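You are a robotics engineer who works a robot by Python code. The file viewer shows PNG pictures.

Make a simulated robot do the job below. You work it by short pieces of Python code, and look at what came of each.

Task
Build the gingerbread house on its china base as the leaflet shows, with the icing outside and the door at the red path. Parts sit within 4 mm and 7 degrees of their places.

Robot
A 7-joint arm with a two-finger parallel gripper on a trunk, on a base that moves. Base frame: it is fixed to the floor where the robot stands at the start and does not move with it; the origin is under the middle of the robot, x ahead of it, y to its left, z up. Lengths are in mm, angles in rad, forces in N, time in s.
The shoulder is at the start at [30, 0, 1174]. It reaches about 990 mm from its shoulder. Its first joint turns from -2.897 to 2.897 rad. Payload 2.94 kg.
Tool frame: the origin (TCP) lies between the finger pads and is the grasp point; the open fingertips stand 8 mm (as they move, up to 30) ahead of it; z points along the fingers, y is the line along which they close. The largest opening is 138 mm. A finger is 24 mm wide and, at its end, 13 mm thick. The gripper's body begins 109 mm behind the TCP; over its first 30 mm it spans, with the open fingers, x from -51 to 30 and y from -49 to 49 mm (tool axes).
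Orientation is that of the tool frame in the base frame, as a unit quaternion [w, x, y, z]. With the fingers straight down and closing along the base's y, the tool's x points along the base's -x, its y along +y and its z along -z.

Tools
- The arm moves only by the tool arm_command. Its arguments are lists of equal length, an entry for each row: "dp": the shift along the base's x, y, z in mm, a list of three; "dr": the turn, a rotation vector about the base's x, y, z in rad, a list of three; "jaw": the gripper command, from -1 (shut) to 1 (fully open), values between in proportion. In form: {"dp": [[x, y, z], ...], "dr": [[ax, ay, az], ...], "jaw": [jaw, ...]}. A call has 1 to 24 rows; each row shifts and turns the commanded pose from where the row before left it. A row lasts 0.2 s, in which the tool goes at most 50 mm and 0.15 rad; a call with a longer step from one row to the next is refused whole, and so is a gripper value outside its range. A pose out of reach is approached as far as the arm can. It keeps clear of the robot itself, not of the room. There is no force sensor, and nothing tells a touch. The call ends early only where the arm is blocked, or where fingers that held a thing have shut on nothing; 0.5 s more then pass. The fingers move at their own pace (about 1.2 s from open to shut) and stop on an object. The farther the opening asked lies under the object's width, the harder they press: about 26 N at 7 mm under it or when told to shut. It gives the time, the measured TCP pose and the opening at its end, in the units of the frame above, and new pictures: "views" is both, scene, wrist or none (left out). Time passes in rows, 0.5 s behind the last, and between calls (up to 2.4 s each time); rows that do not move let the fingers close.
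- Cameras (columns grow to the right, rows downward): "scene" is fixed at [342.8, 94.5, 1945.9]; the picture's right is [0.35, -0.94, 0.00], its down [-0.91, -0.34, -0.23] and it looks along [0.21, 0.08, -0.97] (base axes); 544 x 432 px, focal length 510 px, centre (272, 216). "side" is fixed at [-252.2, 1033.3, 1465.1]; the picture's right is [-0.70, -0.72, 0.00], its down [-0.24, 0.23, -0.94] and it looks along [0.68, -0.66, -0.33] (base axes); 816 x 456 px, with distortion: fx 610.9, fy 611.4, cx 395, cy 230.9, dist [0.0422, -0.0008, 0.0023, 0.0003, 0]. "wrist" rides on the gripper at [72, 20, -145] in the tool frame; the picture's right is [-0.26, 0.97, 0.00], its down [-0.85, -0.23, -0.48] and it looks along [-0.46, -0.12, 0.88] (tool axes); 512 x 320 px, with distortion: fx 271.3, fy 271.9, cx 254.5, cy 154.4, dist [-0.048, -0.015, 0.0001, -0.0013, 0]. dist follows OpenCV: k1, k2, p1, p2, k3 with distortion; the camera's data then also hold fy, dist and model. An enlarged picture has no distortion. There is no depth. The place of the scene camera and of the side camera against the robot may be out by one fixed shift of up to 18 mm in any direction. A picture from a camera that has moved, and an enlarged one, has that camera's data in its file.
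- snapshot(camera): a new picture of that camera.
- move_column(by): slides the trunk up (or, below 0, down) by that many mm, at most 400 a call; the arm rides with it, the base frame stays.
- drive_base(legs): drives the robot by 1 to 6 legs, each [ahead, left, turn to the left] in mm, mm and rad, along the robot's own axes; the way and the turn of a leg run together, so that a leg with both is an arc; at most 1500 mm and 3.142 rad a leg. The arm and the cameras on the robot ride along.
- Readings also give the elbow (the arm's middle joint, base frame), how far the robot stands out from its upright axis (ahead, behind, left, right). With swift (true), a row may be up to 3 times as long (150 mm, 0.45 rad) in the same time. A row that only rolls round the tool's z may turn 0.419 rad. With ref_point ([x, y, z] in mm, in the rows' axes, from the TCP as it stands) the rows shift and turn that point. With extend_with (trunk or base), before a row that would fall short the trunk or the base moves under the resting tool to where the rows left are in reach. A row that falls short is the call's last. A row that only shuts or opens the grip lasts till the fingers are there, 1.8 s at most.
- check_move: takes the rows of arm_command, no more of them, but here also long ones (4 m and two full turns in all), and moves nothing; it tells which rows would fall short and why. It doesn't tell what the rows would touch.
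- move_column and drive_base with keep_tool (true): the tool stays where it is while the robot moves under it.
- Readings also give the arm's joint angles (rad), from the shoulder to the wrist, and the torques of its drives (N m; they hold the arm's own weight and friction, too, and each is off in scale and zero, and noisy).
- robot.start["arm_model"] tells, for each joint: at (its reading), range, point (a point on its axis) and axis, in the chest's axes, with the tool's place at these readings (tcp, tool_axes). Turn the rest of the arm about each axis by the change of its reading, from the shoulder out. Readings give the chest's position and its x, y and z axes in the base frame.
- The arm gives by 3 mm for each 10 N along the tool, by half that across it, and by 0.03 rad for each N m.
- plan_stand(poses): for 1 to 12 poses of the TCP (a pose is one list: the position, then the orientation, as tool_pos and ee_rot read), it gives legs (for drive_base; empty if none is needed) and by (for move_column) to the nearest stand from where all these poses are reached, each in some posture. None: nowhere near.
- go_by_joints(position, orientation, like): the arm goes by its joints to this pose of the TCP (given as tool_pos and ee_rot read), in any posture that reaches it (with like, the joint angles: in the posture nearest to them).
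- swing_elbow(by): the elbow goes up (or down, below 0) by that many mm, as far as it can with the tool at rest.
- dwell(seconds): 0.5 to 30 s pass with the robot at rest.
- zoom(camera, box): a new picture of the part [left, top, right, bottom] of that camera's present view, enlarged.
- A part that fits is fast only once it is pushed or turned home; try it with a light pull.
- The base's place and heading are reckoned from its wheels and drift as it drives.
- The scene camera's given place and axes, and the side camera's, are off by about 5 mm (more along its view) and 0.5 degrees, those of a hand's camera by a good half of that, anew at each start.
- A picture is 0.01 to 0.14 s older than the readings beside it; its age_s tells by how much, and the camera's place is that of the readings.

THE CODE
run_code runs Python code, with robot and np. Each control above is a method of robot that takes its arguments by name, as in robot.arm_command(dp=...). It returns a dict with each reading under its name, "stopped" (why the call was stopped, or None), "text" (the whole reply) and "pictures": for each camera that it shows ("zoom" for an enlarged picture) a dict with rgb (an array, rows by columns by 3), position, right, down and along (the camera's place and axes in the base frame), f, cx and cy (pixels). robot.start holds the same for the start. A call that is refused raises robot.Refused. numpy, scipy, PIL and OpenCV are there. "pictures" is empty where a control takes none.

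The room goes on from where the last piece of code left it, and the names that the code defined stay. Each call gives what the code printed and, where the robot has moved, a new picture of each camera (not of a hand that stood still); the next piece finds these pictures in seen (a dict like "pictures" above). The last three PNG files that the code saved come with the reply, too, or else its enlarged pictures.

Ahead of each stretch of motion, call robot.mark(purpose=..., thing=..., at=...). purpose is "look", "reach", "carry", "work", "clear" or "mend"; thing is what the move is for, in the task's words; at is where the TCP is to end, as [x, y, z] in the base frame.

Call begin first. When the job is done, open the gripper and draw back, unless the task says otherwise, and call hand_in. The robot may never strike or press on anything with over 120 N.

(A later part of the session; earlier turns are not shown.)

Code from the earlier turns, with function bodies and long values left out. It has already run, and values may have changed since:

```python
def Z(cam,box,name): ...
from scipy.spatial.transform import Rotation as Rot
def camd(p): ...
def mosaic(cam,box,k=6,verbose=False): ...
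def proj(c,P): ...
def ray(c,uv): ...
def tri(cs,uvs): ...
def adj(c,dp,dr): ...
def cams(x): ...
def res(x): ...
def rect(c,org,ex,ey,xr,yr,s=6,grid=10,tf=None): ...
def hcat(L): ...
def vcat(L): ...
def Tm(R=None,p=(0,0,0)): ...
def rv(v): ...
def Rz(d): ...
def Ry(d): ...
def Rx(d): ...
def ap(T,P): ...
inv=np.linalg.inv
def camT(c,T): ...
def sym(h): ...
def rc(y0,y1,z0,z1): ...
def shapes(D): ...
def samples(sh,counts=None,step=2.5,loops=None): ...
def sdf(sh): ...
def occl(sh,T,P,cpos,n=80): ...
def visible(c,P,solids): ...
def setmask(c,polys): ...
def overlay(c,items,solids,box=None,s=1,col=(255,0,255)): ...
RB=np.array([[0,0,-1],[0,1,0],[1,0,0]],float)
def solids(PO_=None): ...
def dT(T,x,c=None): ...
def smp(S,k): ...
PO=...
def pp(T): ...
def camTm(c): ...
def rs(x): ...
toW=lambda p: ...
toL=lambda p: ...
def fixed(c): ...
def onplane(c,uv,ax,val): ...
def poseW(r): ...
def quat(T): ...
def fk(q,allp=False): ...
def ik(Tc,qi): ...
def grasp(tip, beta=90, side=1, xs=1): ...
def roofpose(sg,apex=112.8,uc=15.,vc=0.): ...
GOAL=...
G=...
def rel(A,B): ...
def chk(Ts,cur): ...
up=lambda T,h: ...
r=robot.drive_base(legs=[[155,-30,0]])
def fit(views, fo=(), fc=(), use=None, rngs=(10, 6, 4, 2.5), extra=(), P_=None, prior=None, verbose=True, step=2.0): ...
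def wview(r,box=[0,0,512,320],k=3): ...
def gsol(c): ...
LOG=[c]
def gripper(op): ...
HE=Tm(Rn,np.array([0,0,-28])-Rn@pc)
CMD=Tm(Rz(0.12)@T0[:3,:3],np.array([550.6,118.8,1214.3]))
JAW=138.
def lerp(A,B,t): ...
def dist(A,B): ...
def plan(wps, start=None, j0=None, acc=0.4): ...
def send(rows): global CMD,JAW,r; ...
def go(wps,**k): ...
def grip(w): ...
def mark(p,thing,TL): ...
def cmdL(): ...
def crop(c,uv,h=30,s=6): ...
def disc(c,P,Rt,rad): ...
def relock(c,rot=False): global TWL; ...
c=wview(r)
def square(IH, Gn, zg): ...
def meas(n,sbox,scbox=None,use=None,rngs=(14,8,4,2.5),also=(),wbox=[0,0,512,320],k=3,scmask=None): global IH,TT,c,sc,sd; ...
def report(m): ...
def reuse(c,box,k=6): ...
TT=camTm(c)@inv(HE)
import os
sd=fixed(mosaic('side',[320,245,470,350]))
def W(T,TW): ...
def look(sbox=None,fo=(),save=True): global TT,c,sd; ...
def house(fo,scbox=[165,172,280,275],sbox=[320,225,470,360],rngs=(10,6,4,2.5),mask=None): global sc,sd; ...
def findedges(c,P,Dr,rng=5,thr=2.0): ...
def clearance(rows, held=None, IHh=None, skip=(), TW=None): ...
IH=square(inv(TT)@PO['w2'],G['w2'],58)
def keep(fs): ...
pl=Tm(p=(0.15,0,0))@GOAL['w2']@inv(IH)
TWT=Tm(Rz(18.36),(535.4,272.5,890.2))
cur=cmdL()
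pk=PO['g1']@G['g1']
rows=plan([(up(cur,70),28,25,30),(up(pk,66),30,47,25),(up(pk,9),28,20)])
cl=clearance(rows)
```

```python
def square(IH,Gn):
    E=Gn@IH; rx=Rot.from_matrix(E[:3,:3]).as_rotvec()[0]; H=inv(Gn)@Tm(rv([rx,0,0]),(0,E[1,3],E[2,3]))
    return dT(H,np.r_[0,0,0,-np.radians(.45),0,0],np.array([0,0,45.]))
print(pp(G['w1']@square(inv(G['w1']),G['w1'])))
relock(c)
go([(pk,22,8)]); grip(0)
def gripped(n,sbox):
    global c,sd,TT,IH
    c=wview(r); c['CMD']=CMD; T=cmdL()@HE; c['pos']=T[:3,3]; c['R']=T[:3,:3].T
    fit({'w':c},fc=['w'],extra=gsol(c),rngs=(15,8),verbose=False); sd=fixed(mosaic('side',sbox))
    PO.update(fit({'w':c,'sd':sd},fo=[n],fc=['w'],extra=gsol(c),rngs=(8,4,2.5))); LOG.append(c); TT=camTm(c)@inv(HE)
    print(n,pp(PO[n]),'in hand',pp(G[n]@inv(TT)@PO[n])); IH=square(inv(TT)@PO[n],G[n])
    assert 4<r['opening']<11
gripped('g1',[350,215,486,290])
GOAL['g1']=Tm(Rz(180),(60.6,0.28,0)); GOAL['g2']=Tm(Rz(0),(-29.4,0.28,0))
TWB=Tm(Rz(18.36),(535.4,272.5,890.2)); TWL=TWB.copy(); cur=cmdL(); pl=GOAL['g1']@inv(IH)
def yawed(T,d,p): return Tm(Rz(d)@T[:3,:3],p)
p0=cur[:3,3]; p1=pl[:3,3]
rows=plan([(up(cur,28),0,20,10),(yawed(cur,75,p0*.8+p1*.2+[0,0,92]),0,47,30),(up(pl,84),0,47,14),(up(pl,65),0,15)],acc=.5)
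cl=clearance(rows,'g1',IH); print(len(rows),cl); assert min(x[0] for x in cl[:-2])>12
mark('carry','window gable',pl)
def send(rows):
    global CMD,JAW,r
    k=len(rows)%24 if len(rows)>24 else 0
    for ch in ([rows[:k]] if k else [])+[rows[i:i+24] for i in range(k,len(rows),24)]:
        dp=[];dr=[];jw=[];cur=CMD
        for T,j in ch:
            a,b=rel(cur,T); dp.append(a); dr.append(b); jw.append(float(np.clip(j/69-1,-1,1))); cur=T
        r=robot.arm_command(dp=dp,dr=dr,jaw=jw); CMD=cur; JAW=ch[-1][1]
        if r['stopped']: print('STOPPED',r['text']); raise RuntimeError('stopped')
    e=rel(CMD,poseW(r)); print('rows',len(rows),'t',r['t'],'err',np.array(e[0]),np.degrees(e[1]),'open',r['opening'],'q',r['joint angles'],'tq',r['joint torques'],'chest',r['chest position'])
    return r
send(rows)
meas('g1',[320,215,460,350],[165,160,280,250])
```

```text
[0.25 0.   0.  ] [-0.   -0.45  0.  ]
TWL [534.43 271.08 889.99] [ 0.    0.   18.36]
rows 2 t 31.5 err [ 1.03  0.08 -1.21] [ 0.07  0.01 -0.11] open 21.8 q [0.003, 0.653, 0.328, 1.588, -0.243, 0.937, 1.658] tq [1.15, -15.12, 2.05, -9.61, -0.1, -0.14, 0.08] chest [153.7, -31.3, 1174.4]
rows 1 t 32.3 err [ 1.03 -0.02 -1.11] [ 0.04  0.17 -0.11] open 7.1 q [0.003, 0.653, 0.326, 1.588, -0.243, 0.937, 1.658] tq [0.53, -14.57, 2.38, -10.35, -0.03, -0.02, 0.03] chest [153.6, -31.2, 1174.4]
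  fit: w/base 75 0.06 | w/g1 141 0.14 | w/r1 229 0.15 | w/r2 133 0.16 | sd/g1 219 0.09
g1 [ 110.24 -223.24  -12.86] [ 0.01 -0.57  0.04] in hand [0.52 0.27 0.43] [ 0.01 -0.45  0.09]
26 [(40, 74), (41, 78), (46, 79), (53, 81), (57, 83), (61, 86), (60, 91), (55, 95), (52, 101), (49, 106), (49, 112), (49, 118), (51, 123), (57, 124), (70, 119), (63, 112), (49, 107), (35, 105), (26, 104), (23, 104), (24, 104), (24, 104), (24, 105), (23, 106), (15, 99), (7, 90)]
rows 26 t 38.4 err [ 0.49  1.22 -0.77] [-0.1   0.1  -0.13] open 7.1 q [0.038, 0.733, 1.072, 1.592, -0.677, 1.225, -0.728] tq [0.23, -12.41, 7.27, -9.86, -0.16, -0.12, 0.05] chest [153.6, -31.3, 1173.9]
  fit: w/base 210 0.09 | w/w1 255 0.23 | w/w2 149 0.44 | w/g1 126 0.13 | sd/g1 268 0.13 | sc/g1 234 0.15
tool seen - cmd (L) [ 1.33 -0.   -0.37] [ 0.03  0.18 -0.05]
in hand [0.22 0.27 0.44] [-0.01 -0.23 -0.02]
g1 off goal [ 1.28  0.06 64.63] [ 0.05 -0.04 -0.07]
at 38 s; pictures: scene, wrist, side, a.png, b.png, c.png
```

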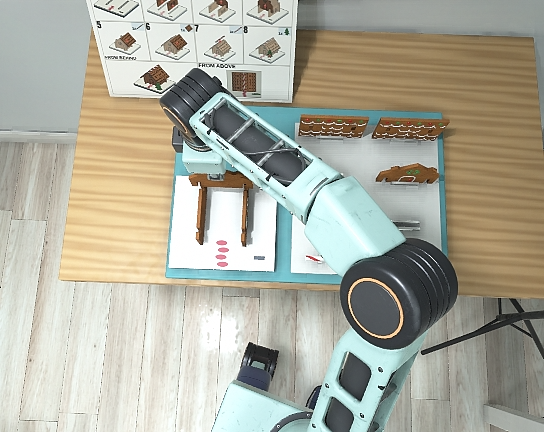

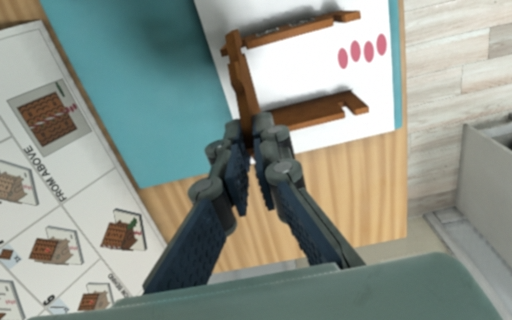

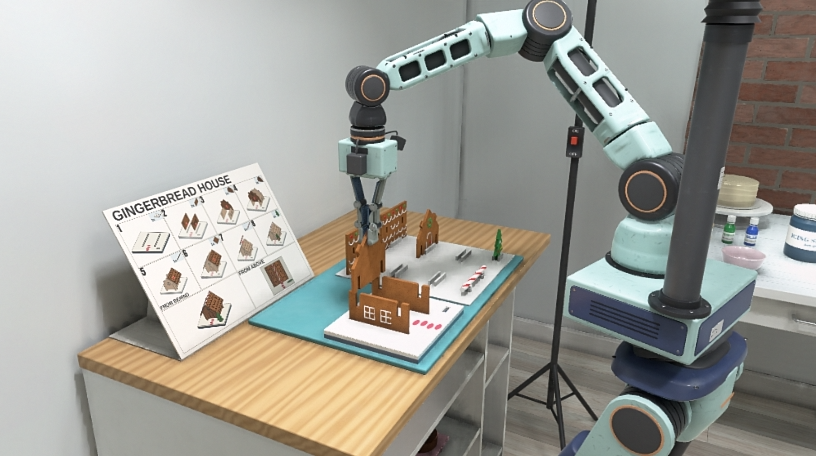

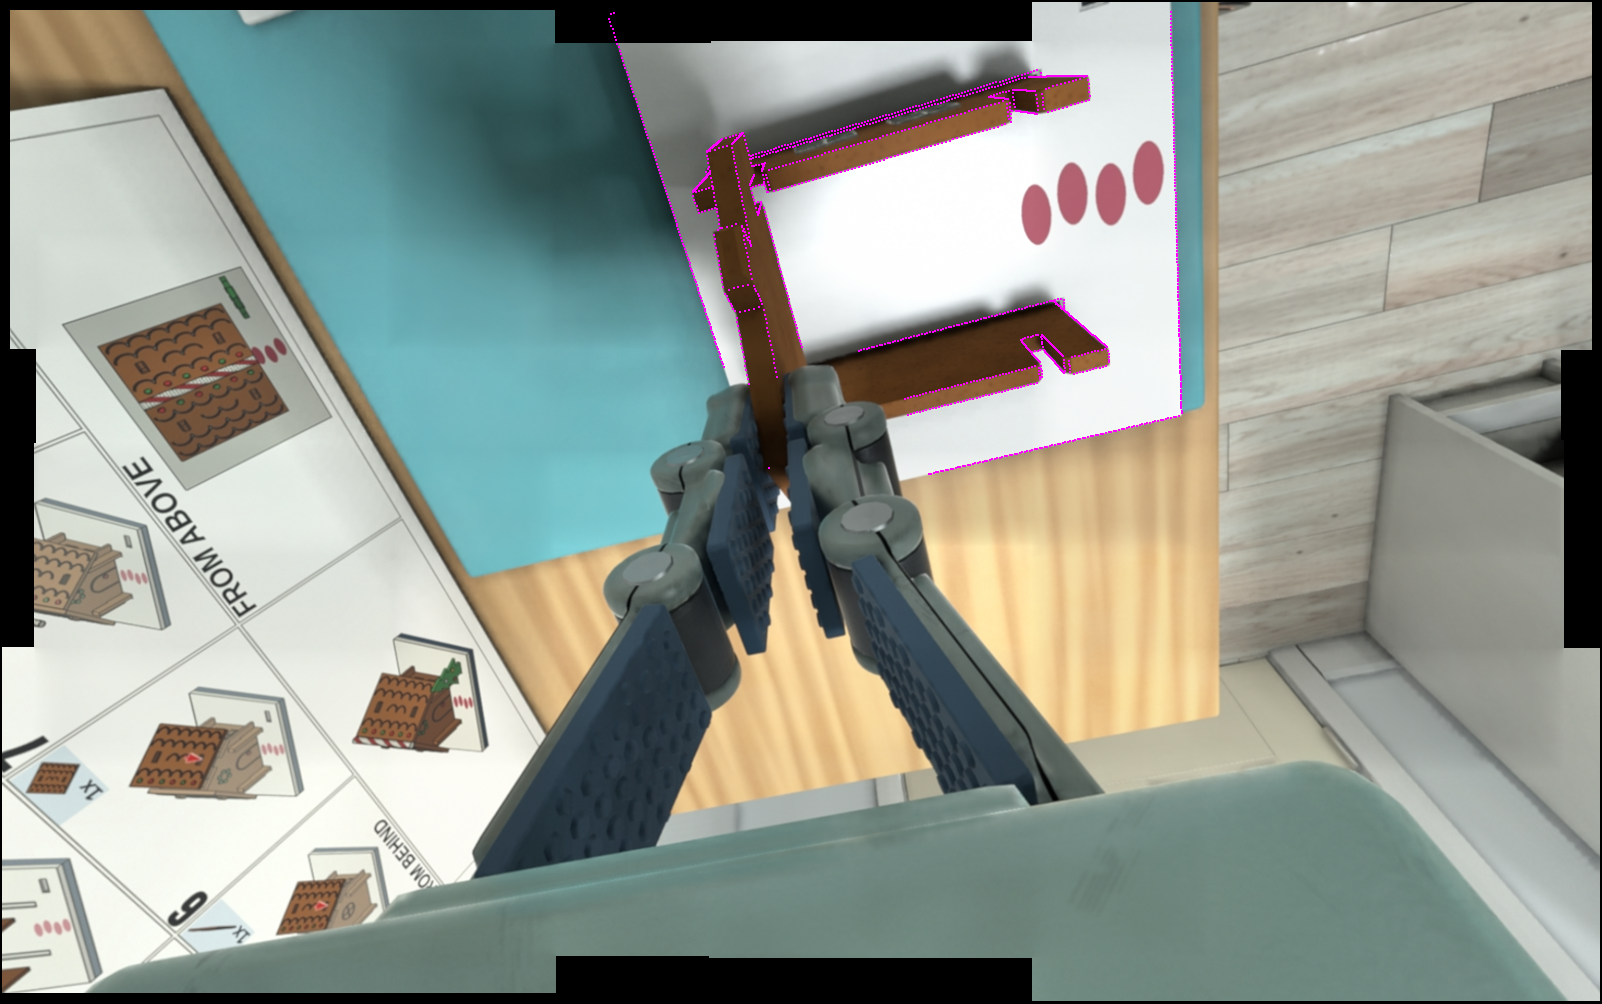

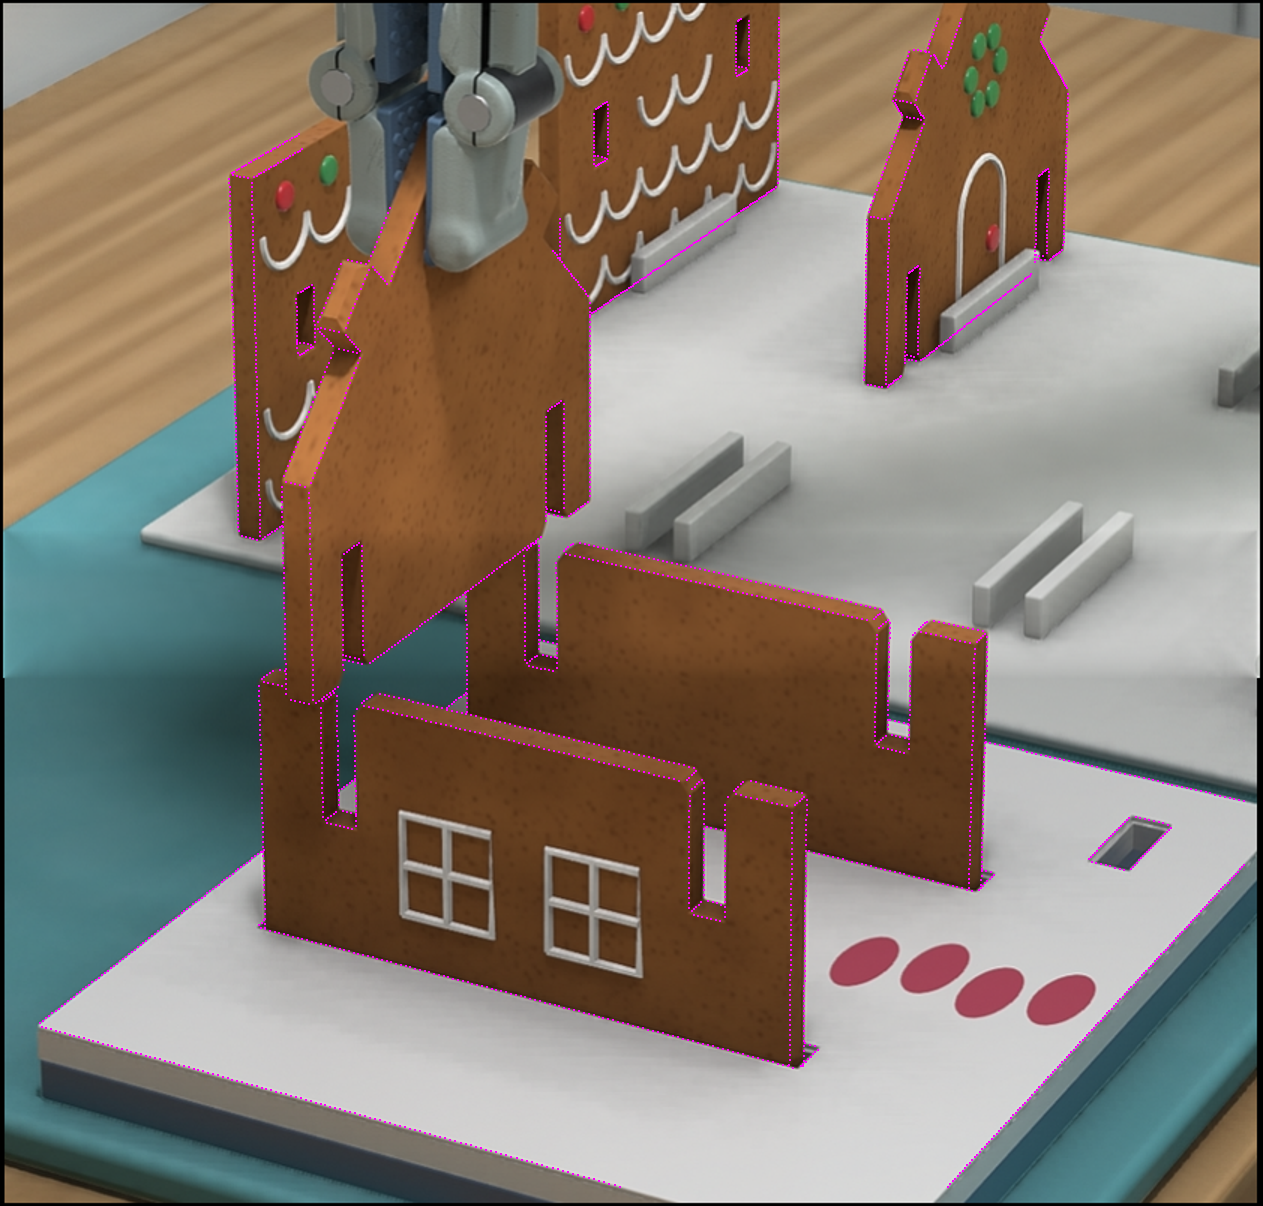

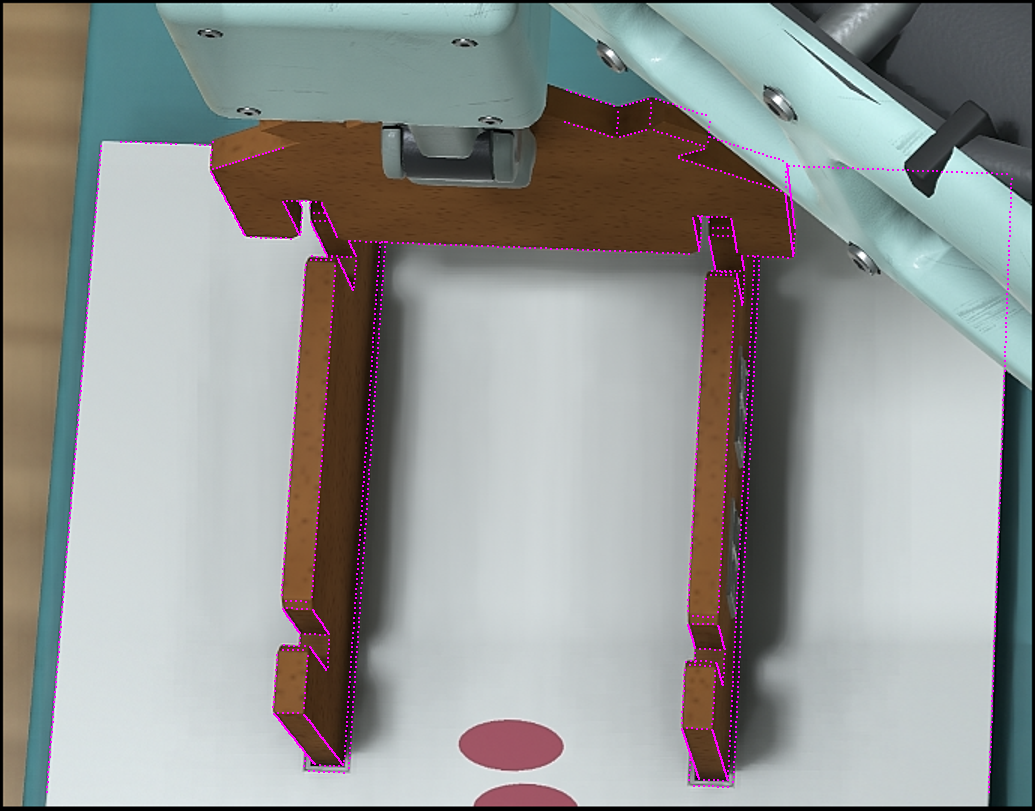

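```python
relock(c); pl=GOAL['g1']@inv(IH); pl=Tm(cmdL()[:3,:3],cmdL()[:3,3]+GOAL['g1'][:3,3]-PO['g1'][:3,3])
go([(up(pl,61),0,4,1),(up(pl,33),0,10)])
meas('g1',[320,225,456,350],[175,160,265,232]); keep('c')
```

```text
TWL [534.22 272.1  890.58] [ 0.    0.   18.36]
rows 5 t 39.7 err [ 0.68  0.78 -0.24] [-0.1   0.1  -0.13] open 7.1 q [0.037, 0.77, 1.054, 1.637, -0.723, 1.166, -0.691] tq [0.83, -13.46, 7.42, -8.63, -0.05, -0.05, 0.04] chest [153.7, -31.1, 1174.2]
  fit: w/base 202 0.09 | w/w1 252 0.31 | w/w2 148 0.23 | w/g1 139 0.18 | sd/g1 219 0.12 | sc/g1 237 0.13
tool seen - cmd (L) [-0.58 -0.13  0.85] [ 0.02  0.21 -0.13]
in hand [0.23 0.39 0.45] [-0.04 -0.21 -0.01]
g1 off goal [-0.72 -0.26 33.86] [ 0.07 -0.04 -0.14]
at 40 s; pictures: scene, wrist, side, c.png
```

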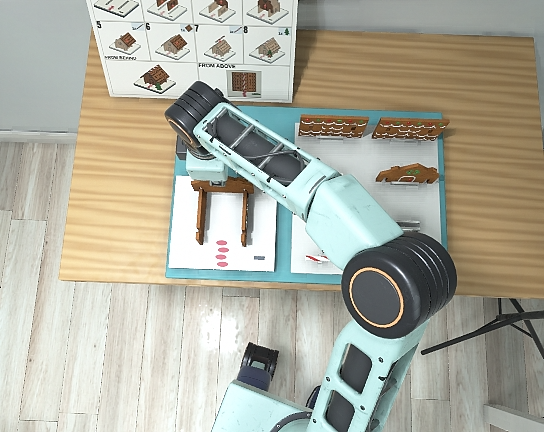

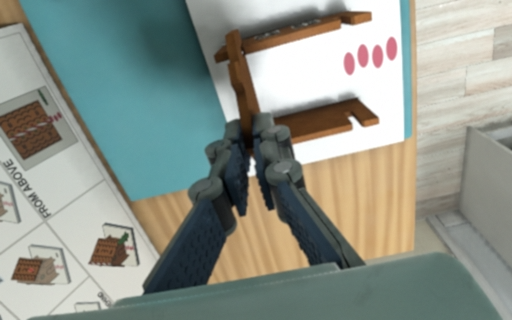

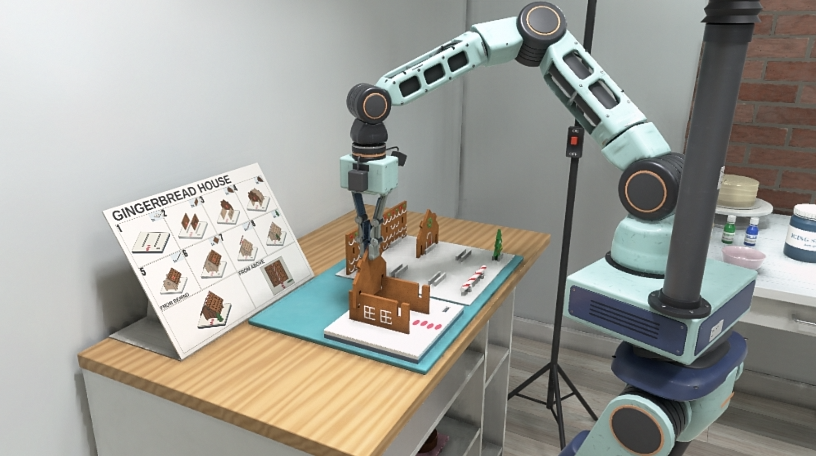

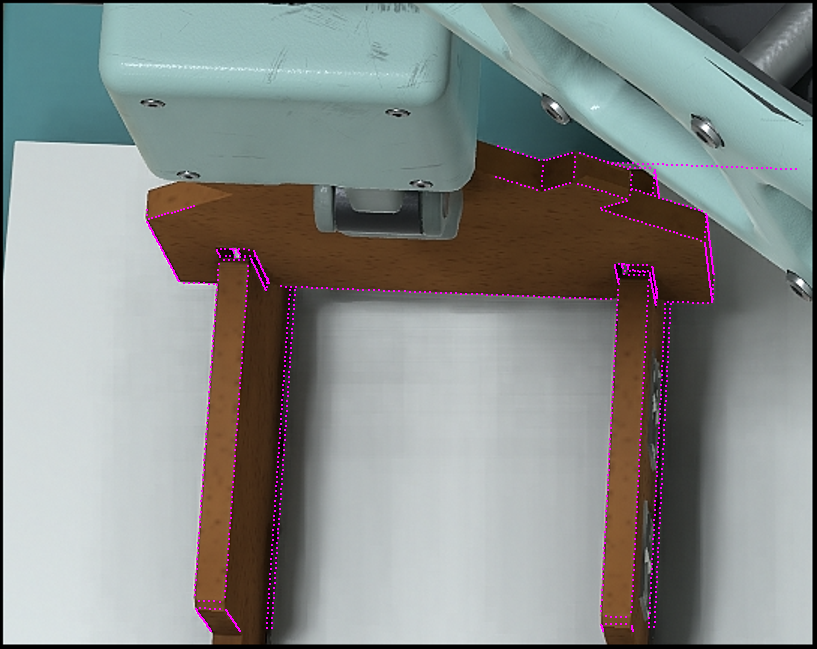

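```python
relock(c); e=GOAL['g1'][:3,3]-PO['g1'][:3,3]; pl=Tm(cmdL()[:3,:3],cmdL()[:3,3]+e*[.7,.8,1])
go([(up(pl,31),0,3,1),(up(pl,26),0,4,1),(up(pl,3),0,9,1),(up(pl,-0.8),0,3)])
meas('g1',[320,240,456,350],[175,165,265,237],also=['w1','w2']); keep('b')
```

```text
TWL [534.83 272.43 889.73] [ 0.    0.   18.36]
rows 7 t 41.3 err [-0.33  0.92  0.92] [-0.07 -0.06 -0.13] open 7.1 q [0.01, 0.812, 1.005, 1.662, -0.761, 1.101, -0.667] tq [0.27, -11.21, 5.76, -7.66, -0.13, -0.2, 0.09] chest [153.3, -31.5, 1174.3]
  fit: w/base 191 0.08 | w/w1 244 0.17 | w/w2 147 0.35 | w/g1 113 0.20 | sd/w1 195 0.22 | sd/w2 250 0.23 | sd/g1 173 0.15 | sc/w1 159 0.14 | sc/w2 144 0.11 | sc/g1 190 0.13
tool seen - cmd (L) [ 0.44 -0.11  1.32] [-0.02  0.14 -0.1 ]
in hand [0.19 0.36 0.32] [ 0.04 -0.26 -0.05]
g1 off goal [ 0.29 -0.19  0.38] [-0.05 -0.05 -0.15]
w1 off goal [ 0.18 -0.01 -0.06] [-0.   -0.02  0.01]
w2 off goal [ 0.48  0.45 -0.07] [-0.1  -0.   -0.03]
at 41 s; pictures: scene, wrist, side, b.png
```

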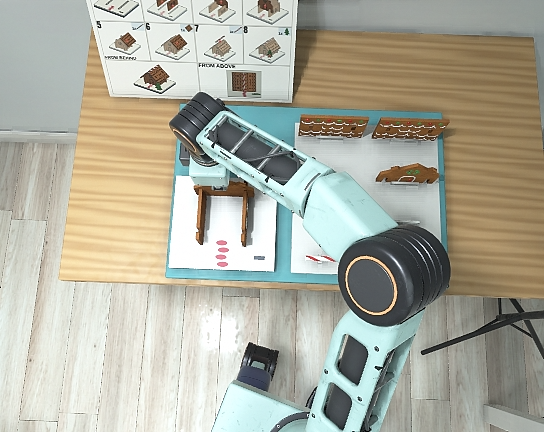

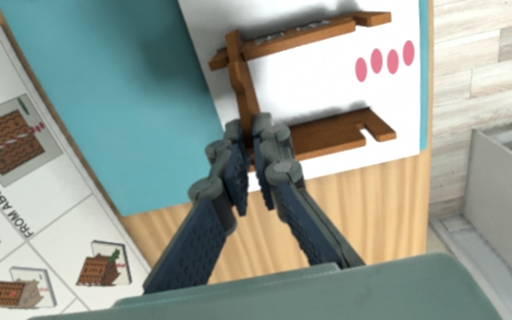

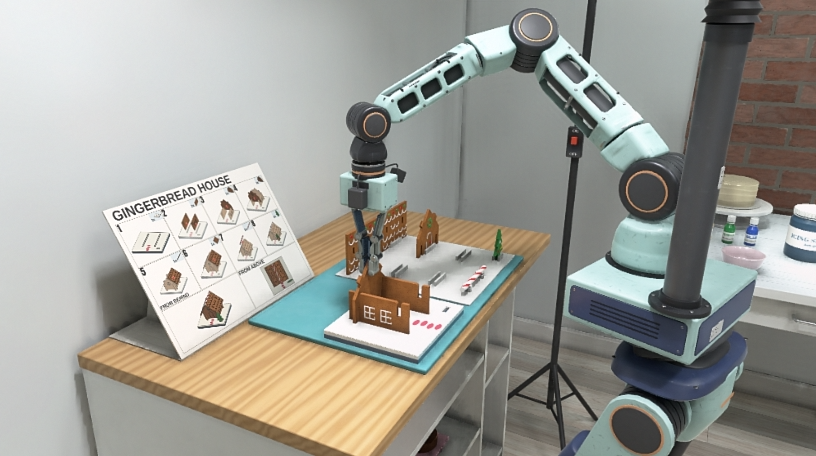

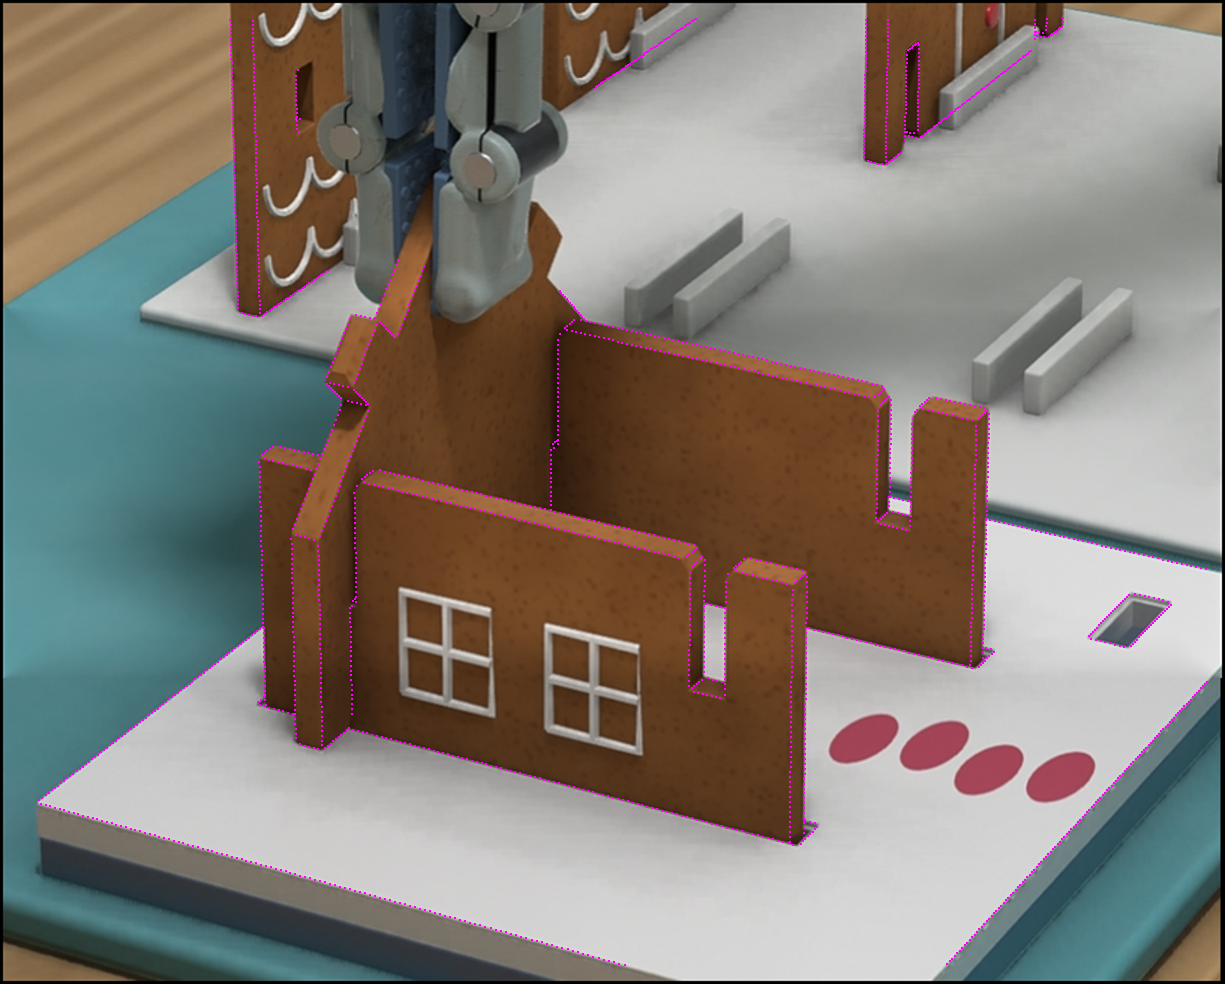

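```python
cur=cmdL()
mark('clear','window gable',up(cur,50)); grip(26)
TWT=Tm(Rz(18.36),(535.2,273.5,890.0)); TWL=TWT.copy(); cur=cmdL()
G['g2']=grasp((0,0,84),xs=-1)
pk=PO['g2']@G['g2']
rows=plan([(up(cur,55),28,25,28),(up(pk,66),30,47,30),(up(pk,9),28,20)])
cl=clearance(rows); print(cl); assert min(x[1] for x in cl)>7
mark('reach','door gable',pk); send(rows)
look(); house(['w1','w2','g1'],scbox=[165,160,280,275])
```

```text
rows 1 t 42.1 err [ 1.07  0.82 -0.38] [-0.17  0.01  0.19] open 25.8 q [0.009, 0.812, 1.005, 1.665, -0.764, 1.1, -0.67] tq [1.2, -13.78, 7.68, -8.15, -0.06, 0.0, 0.04] chest [153.7, -31.2, 1174.2]
[(None, 8), (None, 8), (None, 25), (None, 45), (None, 74), (None, 105), (None, 100), (None, 94), (None, 69), (None, 47), (None, 30), (None, 13), (None, 12), (None, 12)]
rows 14 t 45.4 err [ 0.99  0.5  -0.32] [ 0.17 -0.07  0.15] open 28.7 q [0.623, 0.949, 0.993, 1.403, -0.812, 1.22, -1.443] tq [1.09, -15.64, 8.12, -7.84, -0.06, -0.13, 0.1] chest [154.2, -31.1, 1173.2]
  fit: w/g2 311 0.36 | w/r2 252 0.13 | w/tree 121 0.57
tool seen - cmd (L) [ 1.33  0.88 -0.42] [-0.06  0.06  0.18]
  fit: sd/w1 203 0.21 | sd/w2 246 0.22 | sd/g1 236 0.16 | sc/w1 275 0.09 | sc/w2 252 0.09 | sc/g1 323 0.13
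w1 off goal [ 0.25 -0.11 -0.18] [-0.11 -0.01  0.02]
w2 off goal [ 0.4   0.47 -0.1 ] [-0.1   0.05 -0.01]
g1 off goal [ 0.37 -0.23  0.3 ] [-0.04 -0.03 -0.07]
at 45 s; pictures: scene, wrist, side, a.png, b.png
```

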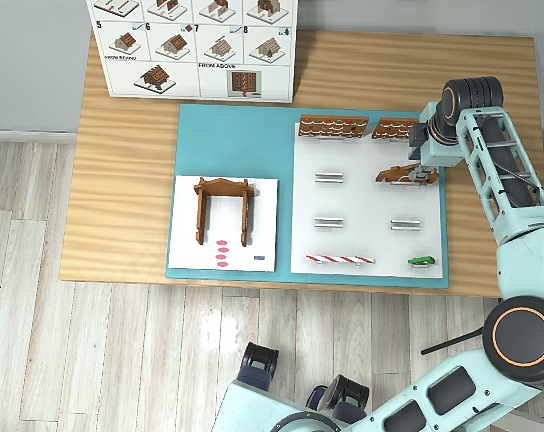

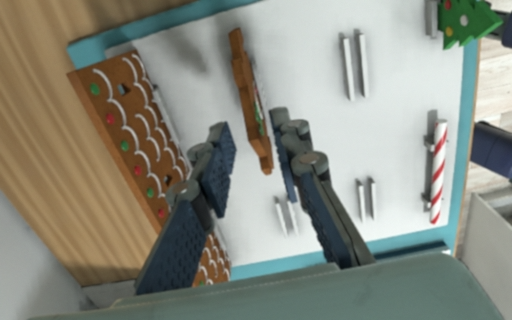

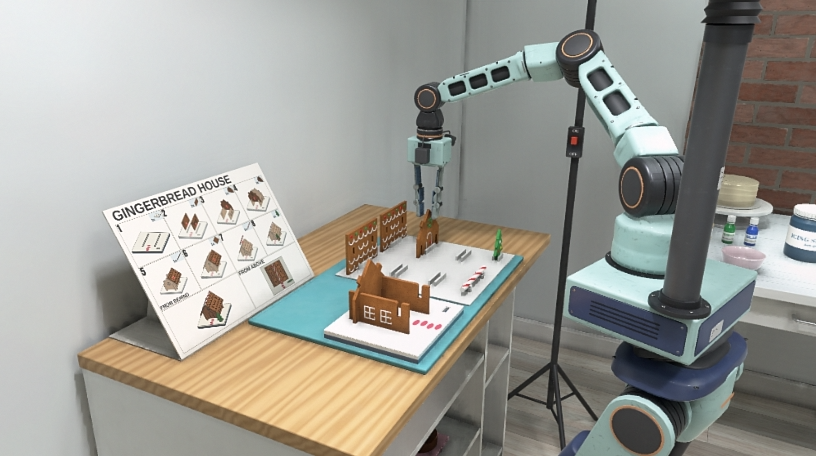

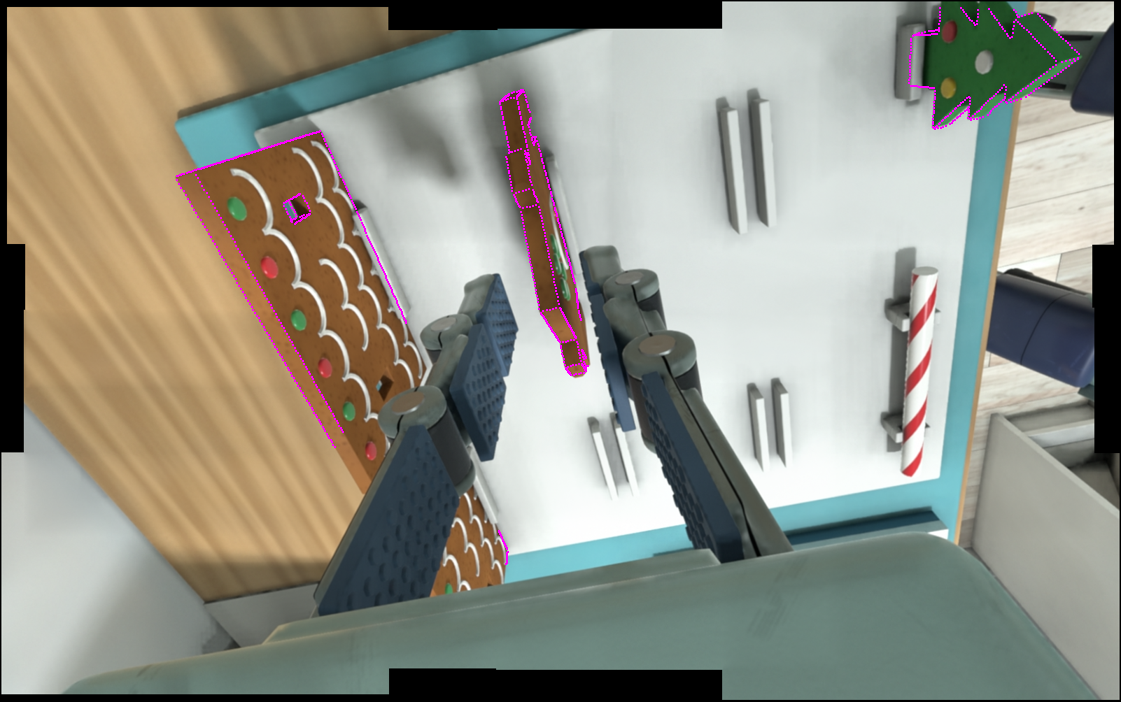

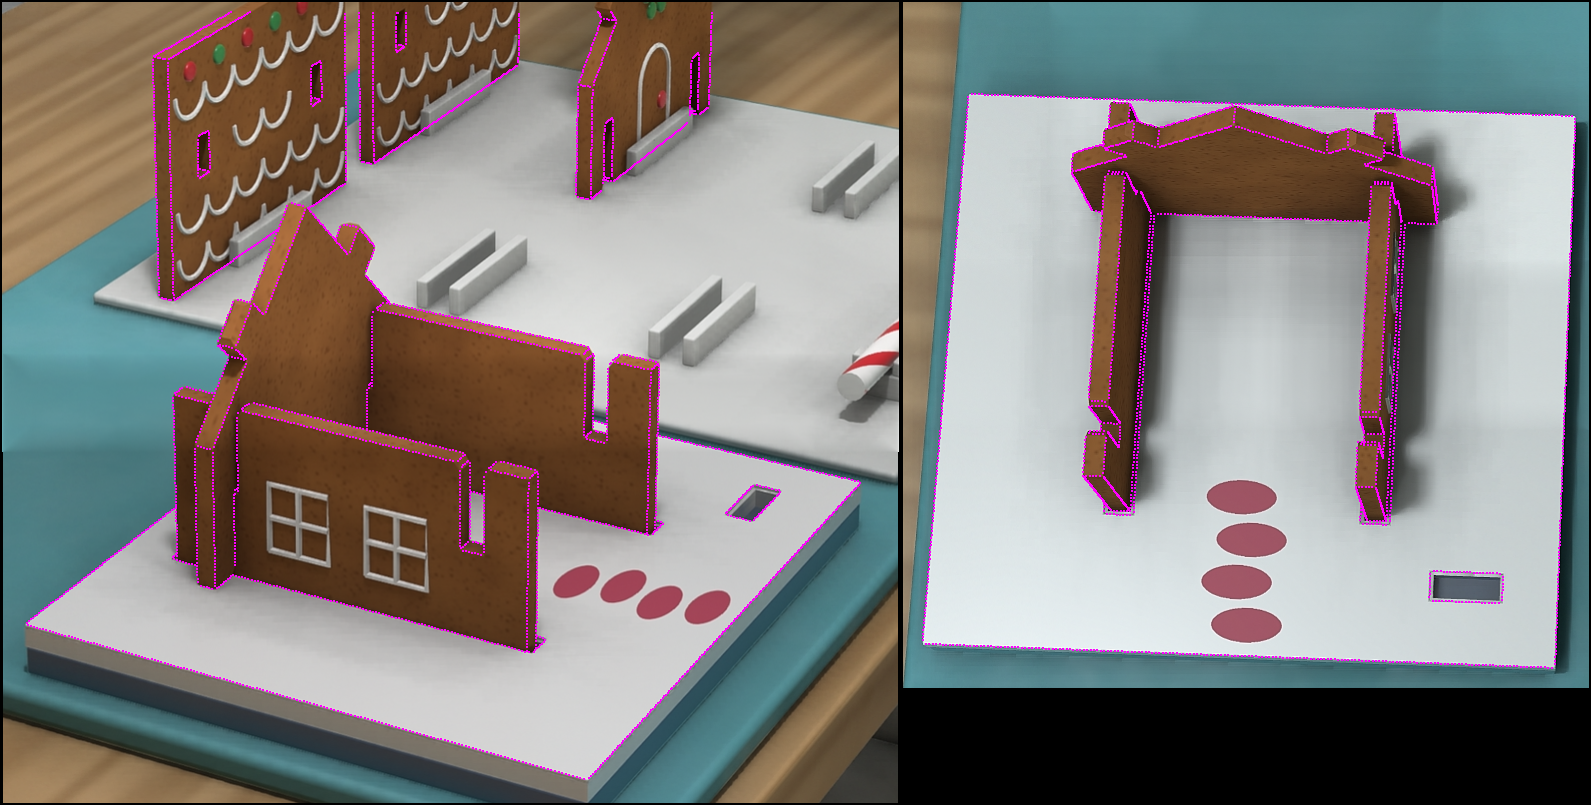

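```python
relock(c)
go([(pk,22,8)]); grip(0)
gripped('g2',[365,195,501,270])
GOAL['g2']=Tm(Rz(0),(-29.4,0.25,0.3))
TWL=Tm(Rz(18.36),(534.7,272.3,890.2)); cur=cmdL(); pl=GOAL['g2']@inv(IH)
rows=plan([(up(cur,45),0,22,22),(lerp(up(cur,95),up(pl,84),.35),0,47,50),(up(pl,86),0,47,16),(up(pl,65),0,15)])
cl=clearance(rows,'g2',IH); print(len(rows),cl); assert min(x[0] for x in cl[:-2])>12
mark('carry','door gable',pl); send(rows)
meas('g2',[335,225,471,350],[175,180,265,260]); keep('bc')
```

```text
TWL [534.24 272.28 890.42] [ 0.    0.   18.36]
rows 2 t 46.1 err [ 1.16 -1.58 -1.05] [ 0.01 -0.1   0.15] open 22.1 q [0.625, 0.958, 0.984, 1.412, -0.819, 1.203, -1.442] tq [0.78, -15.68, 8.48, -7.59, -0.06, -0.08, 0.08] chest [154.3, -31.2, 1173.2]
rows 1 t 46.9 err [ 1.16 -1.48 -1.15] [ 0.01 -0.1   0.15] open 7.3 q [0.625, 0.958, 0.984, 1.412, -0.819, 1.203, -1.442] tq [0.89, -15.17, 8.22, -7.95, -0.06, -0.01, 0.03] chest [154.3, -31.1, 1173.2]
  fit: w/g2 136 0.22 | w/r2 296 0.18 | w/tree 123 0.48 | sd/g2 237 0.09
g2 [ 109.79 -386.81  -12.65] [0.01 0.28 0.4 ] in hand [-0.32  0.99  0.3 ] [0.05 0.25 0.25]
14 [(94, 73), (94, 78), (101, 91), (115, 109), (129, 128), (111, 146), (91, 161), (60, 136), (29, 109), (25, 91), (26, 81), (26, 85), (14, 80), (7, 76)]
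rows 14 t 50.1 err [-1.97  0.49  1.  ] [0.09 0.31 0.19] open 6.7 q [0.195, 0.536, 1.199, 1.911, -0.571, 1.089, -0.656] tq [0.24, -9.35, 5.47, -9.18, -0.1, -0.08, 0.07] chest [154.3, -31.1, 1173.7]
  fit: w/base 182 0.09 | w/w1 169 0.19 | w/w2 30 0.23 | w/g1 281 0.28 | w/g2 129 0.15 | w/r1 25 0.43 | sd/g2 269 0.10 | sc/g2 4 0.21
tool seen - cmd (L) [-1.49  0.87  0.34] [0.15 0.36 0.23]
in hand [-0.29  0.82  0.68] [-0.09  0.22  0.03]
g2 off goal [-1.98  0.99 65.72] [0.01 0.14 0.26]
at 50 s; pictures: scene, wrist, side, b.png, c.png
```

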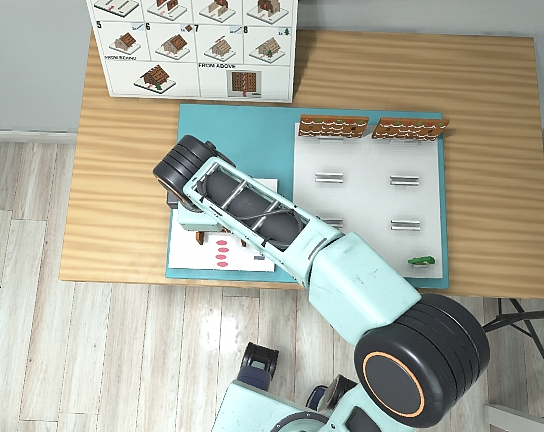

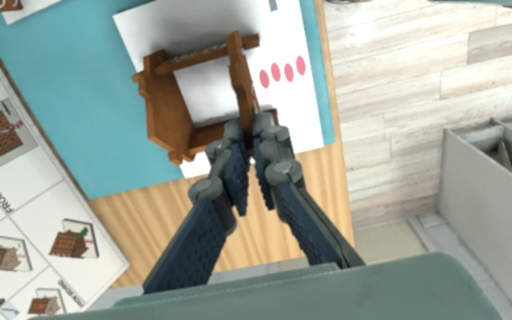

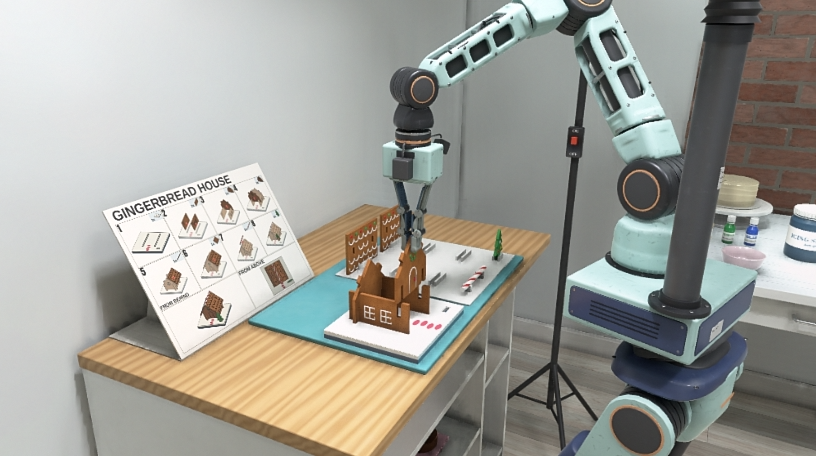

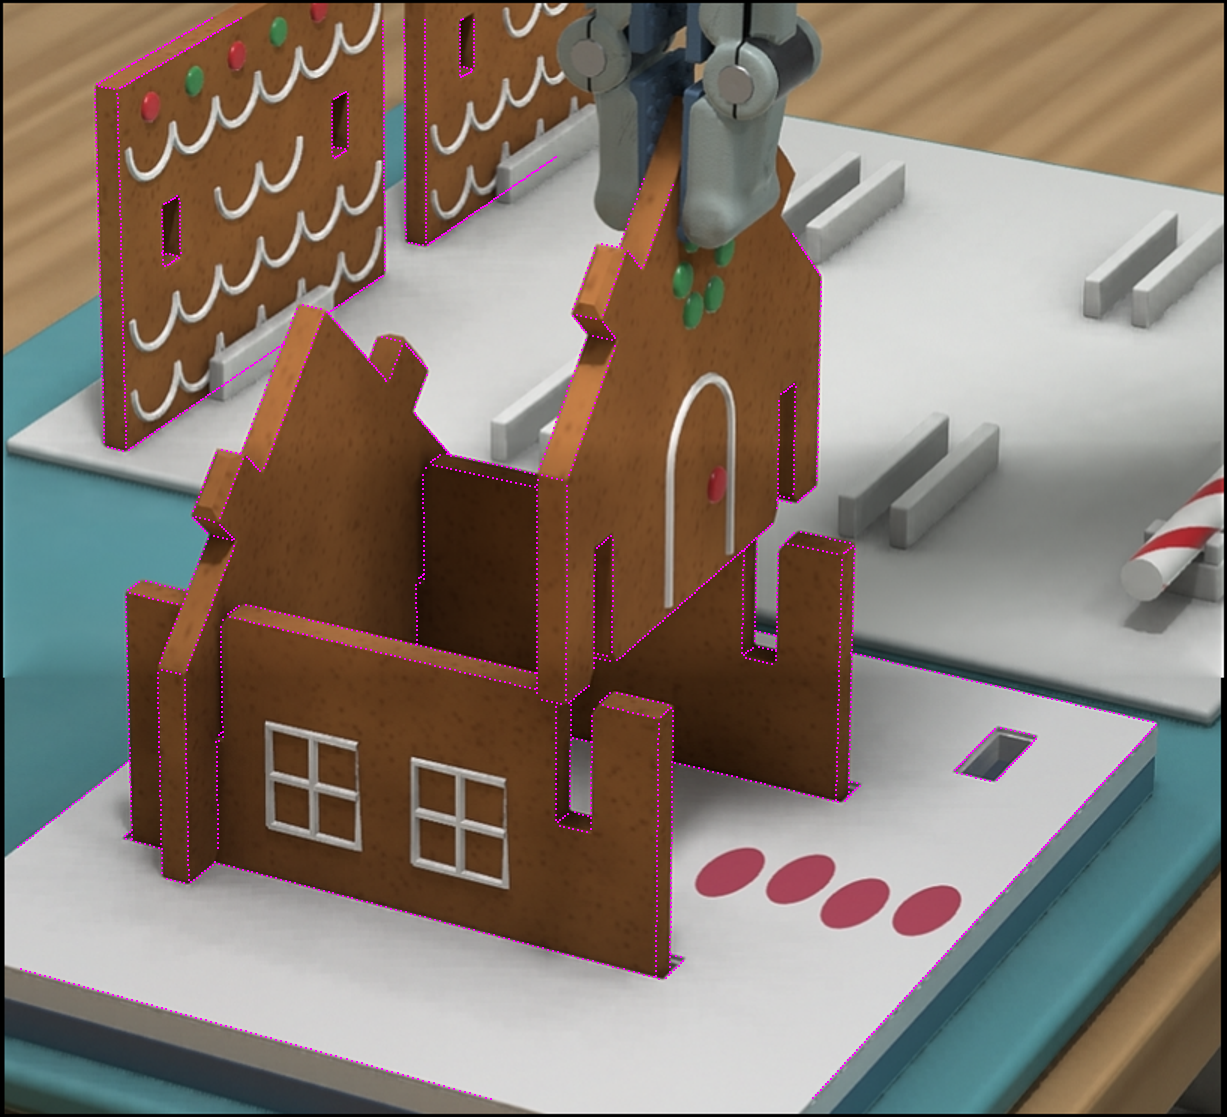

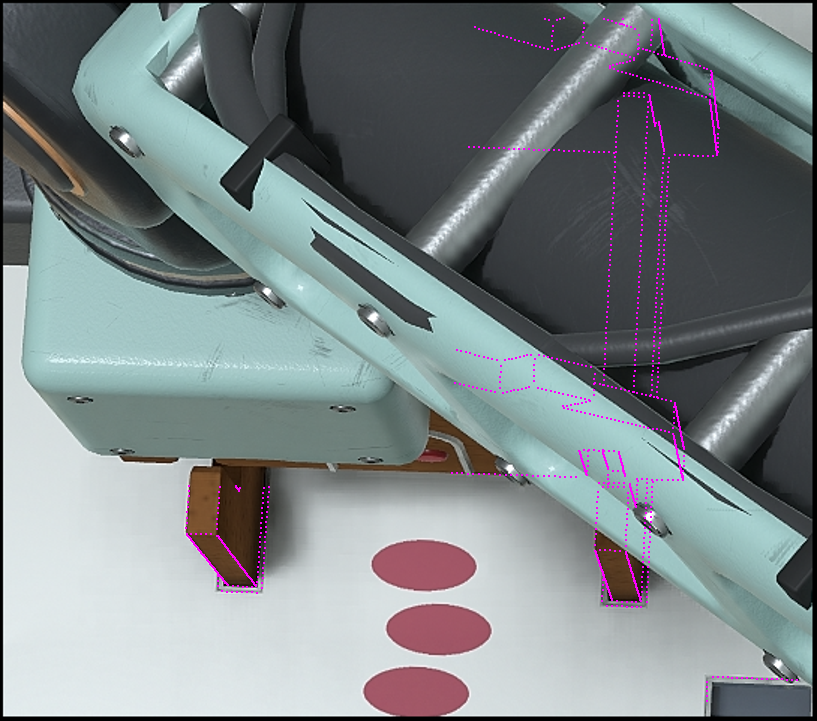

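```python
def aim(n,gp=(1,1,1),gr=.6):
    # tool pose that takes out the measured offset of part n
    e,w=map(np.array,rel(PO[n],GOAL[n])); return dT(cmdL(),np.r_[e*gp,w*gr],PO[n][:3,3])
relock(c); pl=aim('g2',(.85,.85,1))
go([(up(pl,62),0,4,1),(up(pl,33),0,10)])
meas('g2',[335,235,471,350]); keep('a')
```

```text
TWL [536.59 271.93 889.86] [ 0.    0.   18.36]
rows 5 t 51.6 err [-0.46  0.19  2.12] [-0.01 -0.12  0.35] open 7.0 q [0.161, 0.569, 1.14, 1.957, -0.627, 1.011, -0.621] tq [0.94, -9.61, 6.19, -9.17, -0.04, 0.12, 0.01] chest [154.2, -31.1, 1173.7]
  fit: w/base 181 0.06 | w/w1 91 0.62 | w/w2 23 0.29 | w/g1 279 0.24 | w/g2 145 0.15 | w/r1 12 0.45 | sd/g2 231 0.11
tool seen - cmd (L) [ 0.12 -2.02  1.23] [ 0.07 -0.06  0.4 ]
in hand [-0.35  0.85  0.83] [-0.03  0.24  0.05]
g2 off goal [ 0.41 -1.93 34.38] [-0.02 -0.35  0.3 ]
at 52 s; pictures: scene, wrist, side, a.png
```

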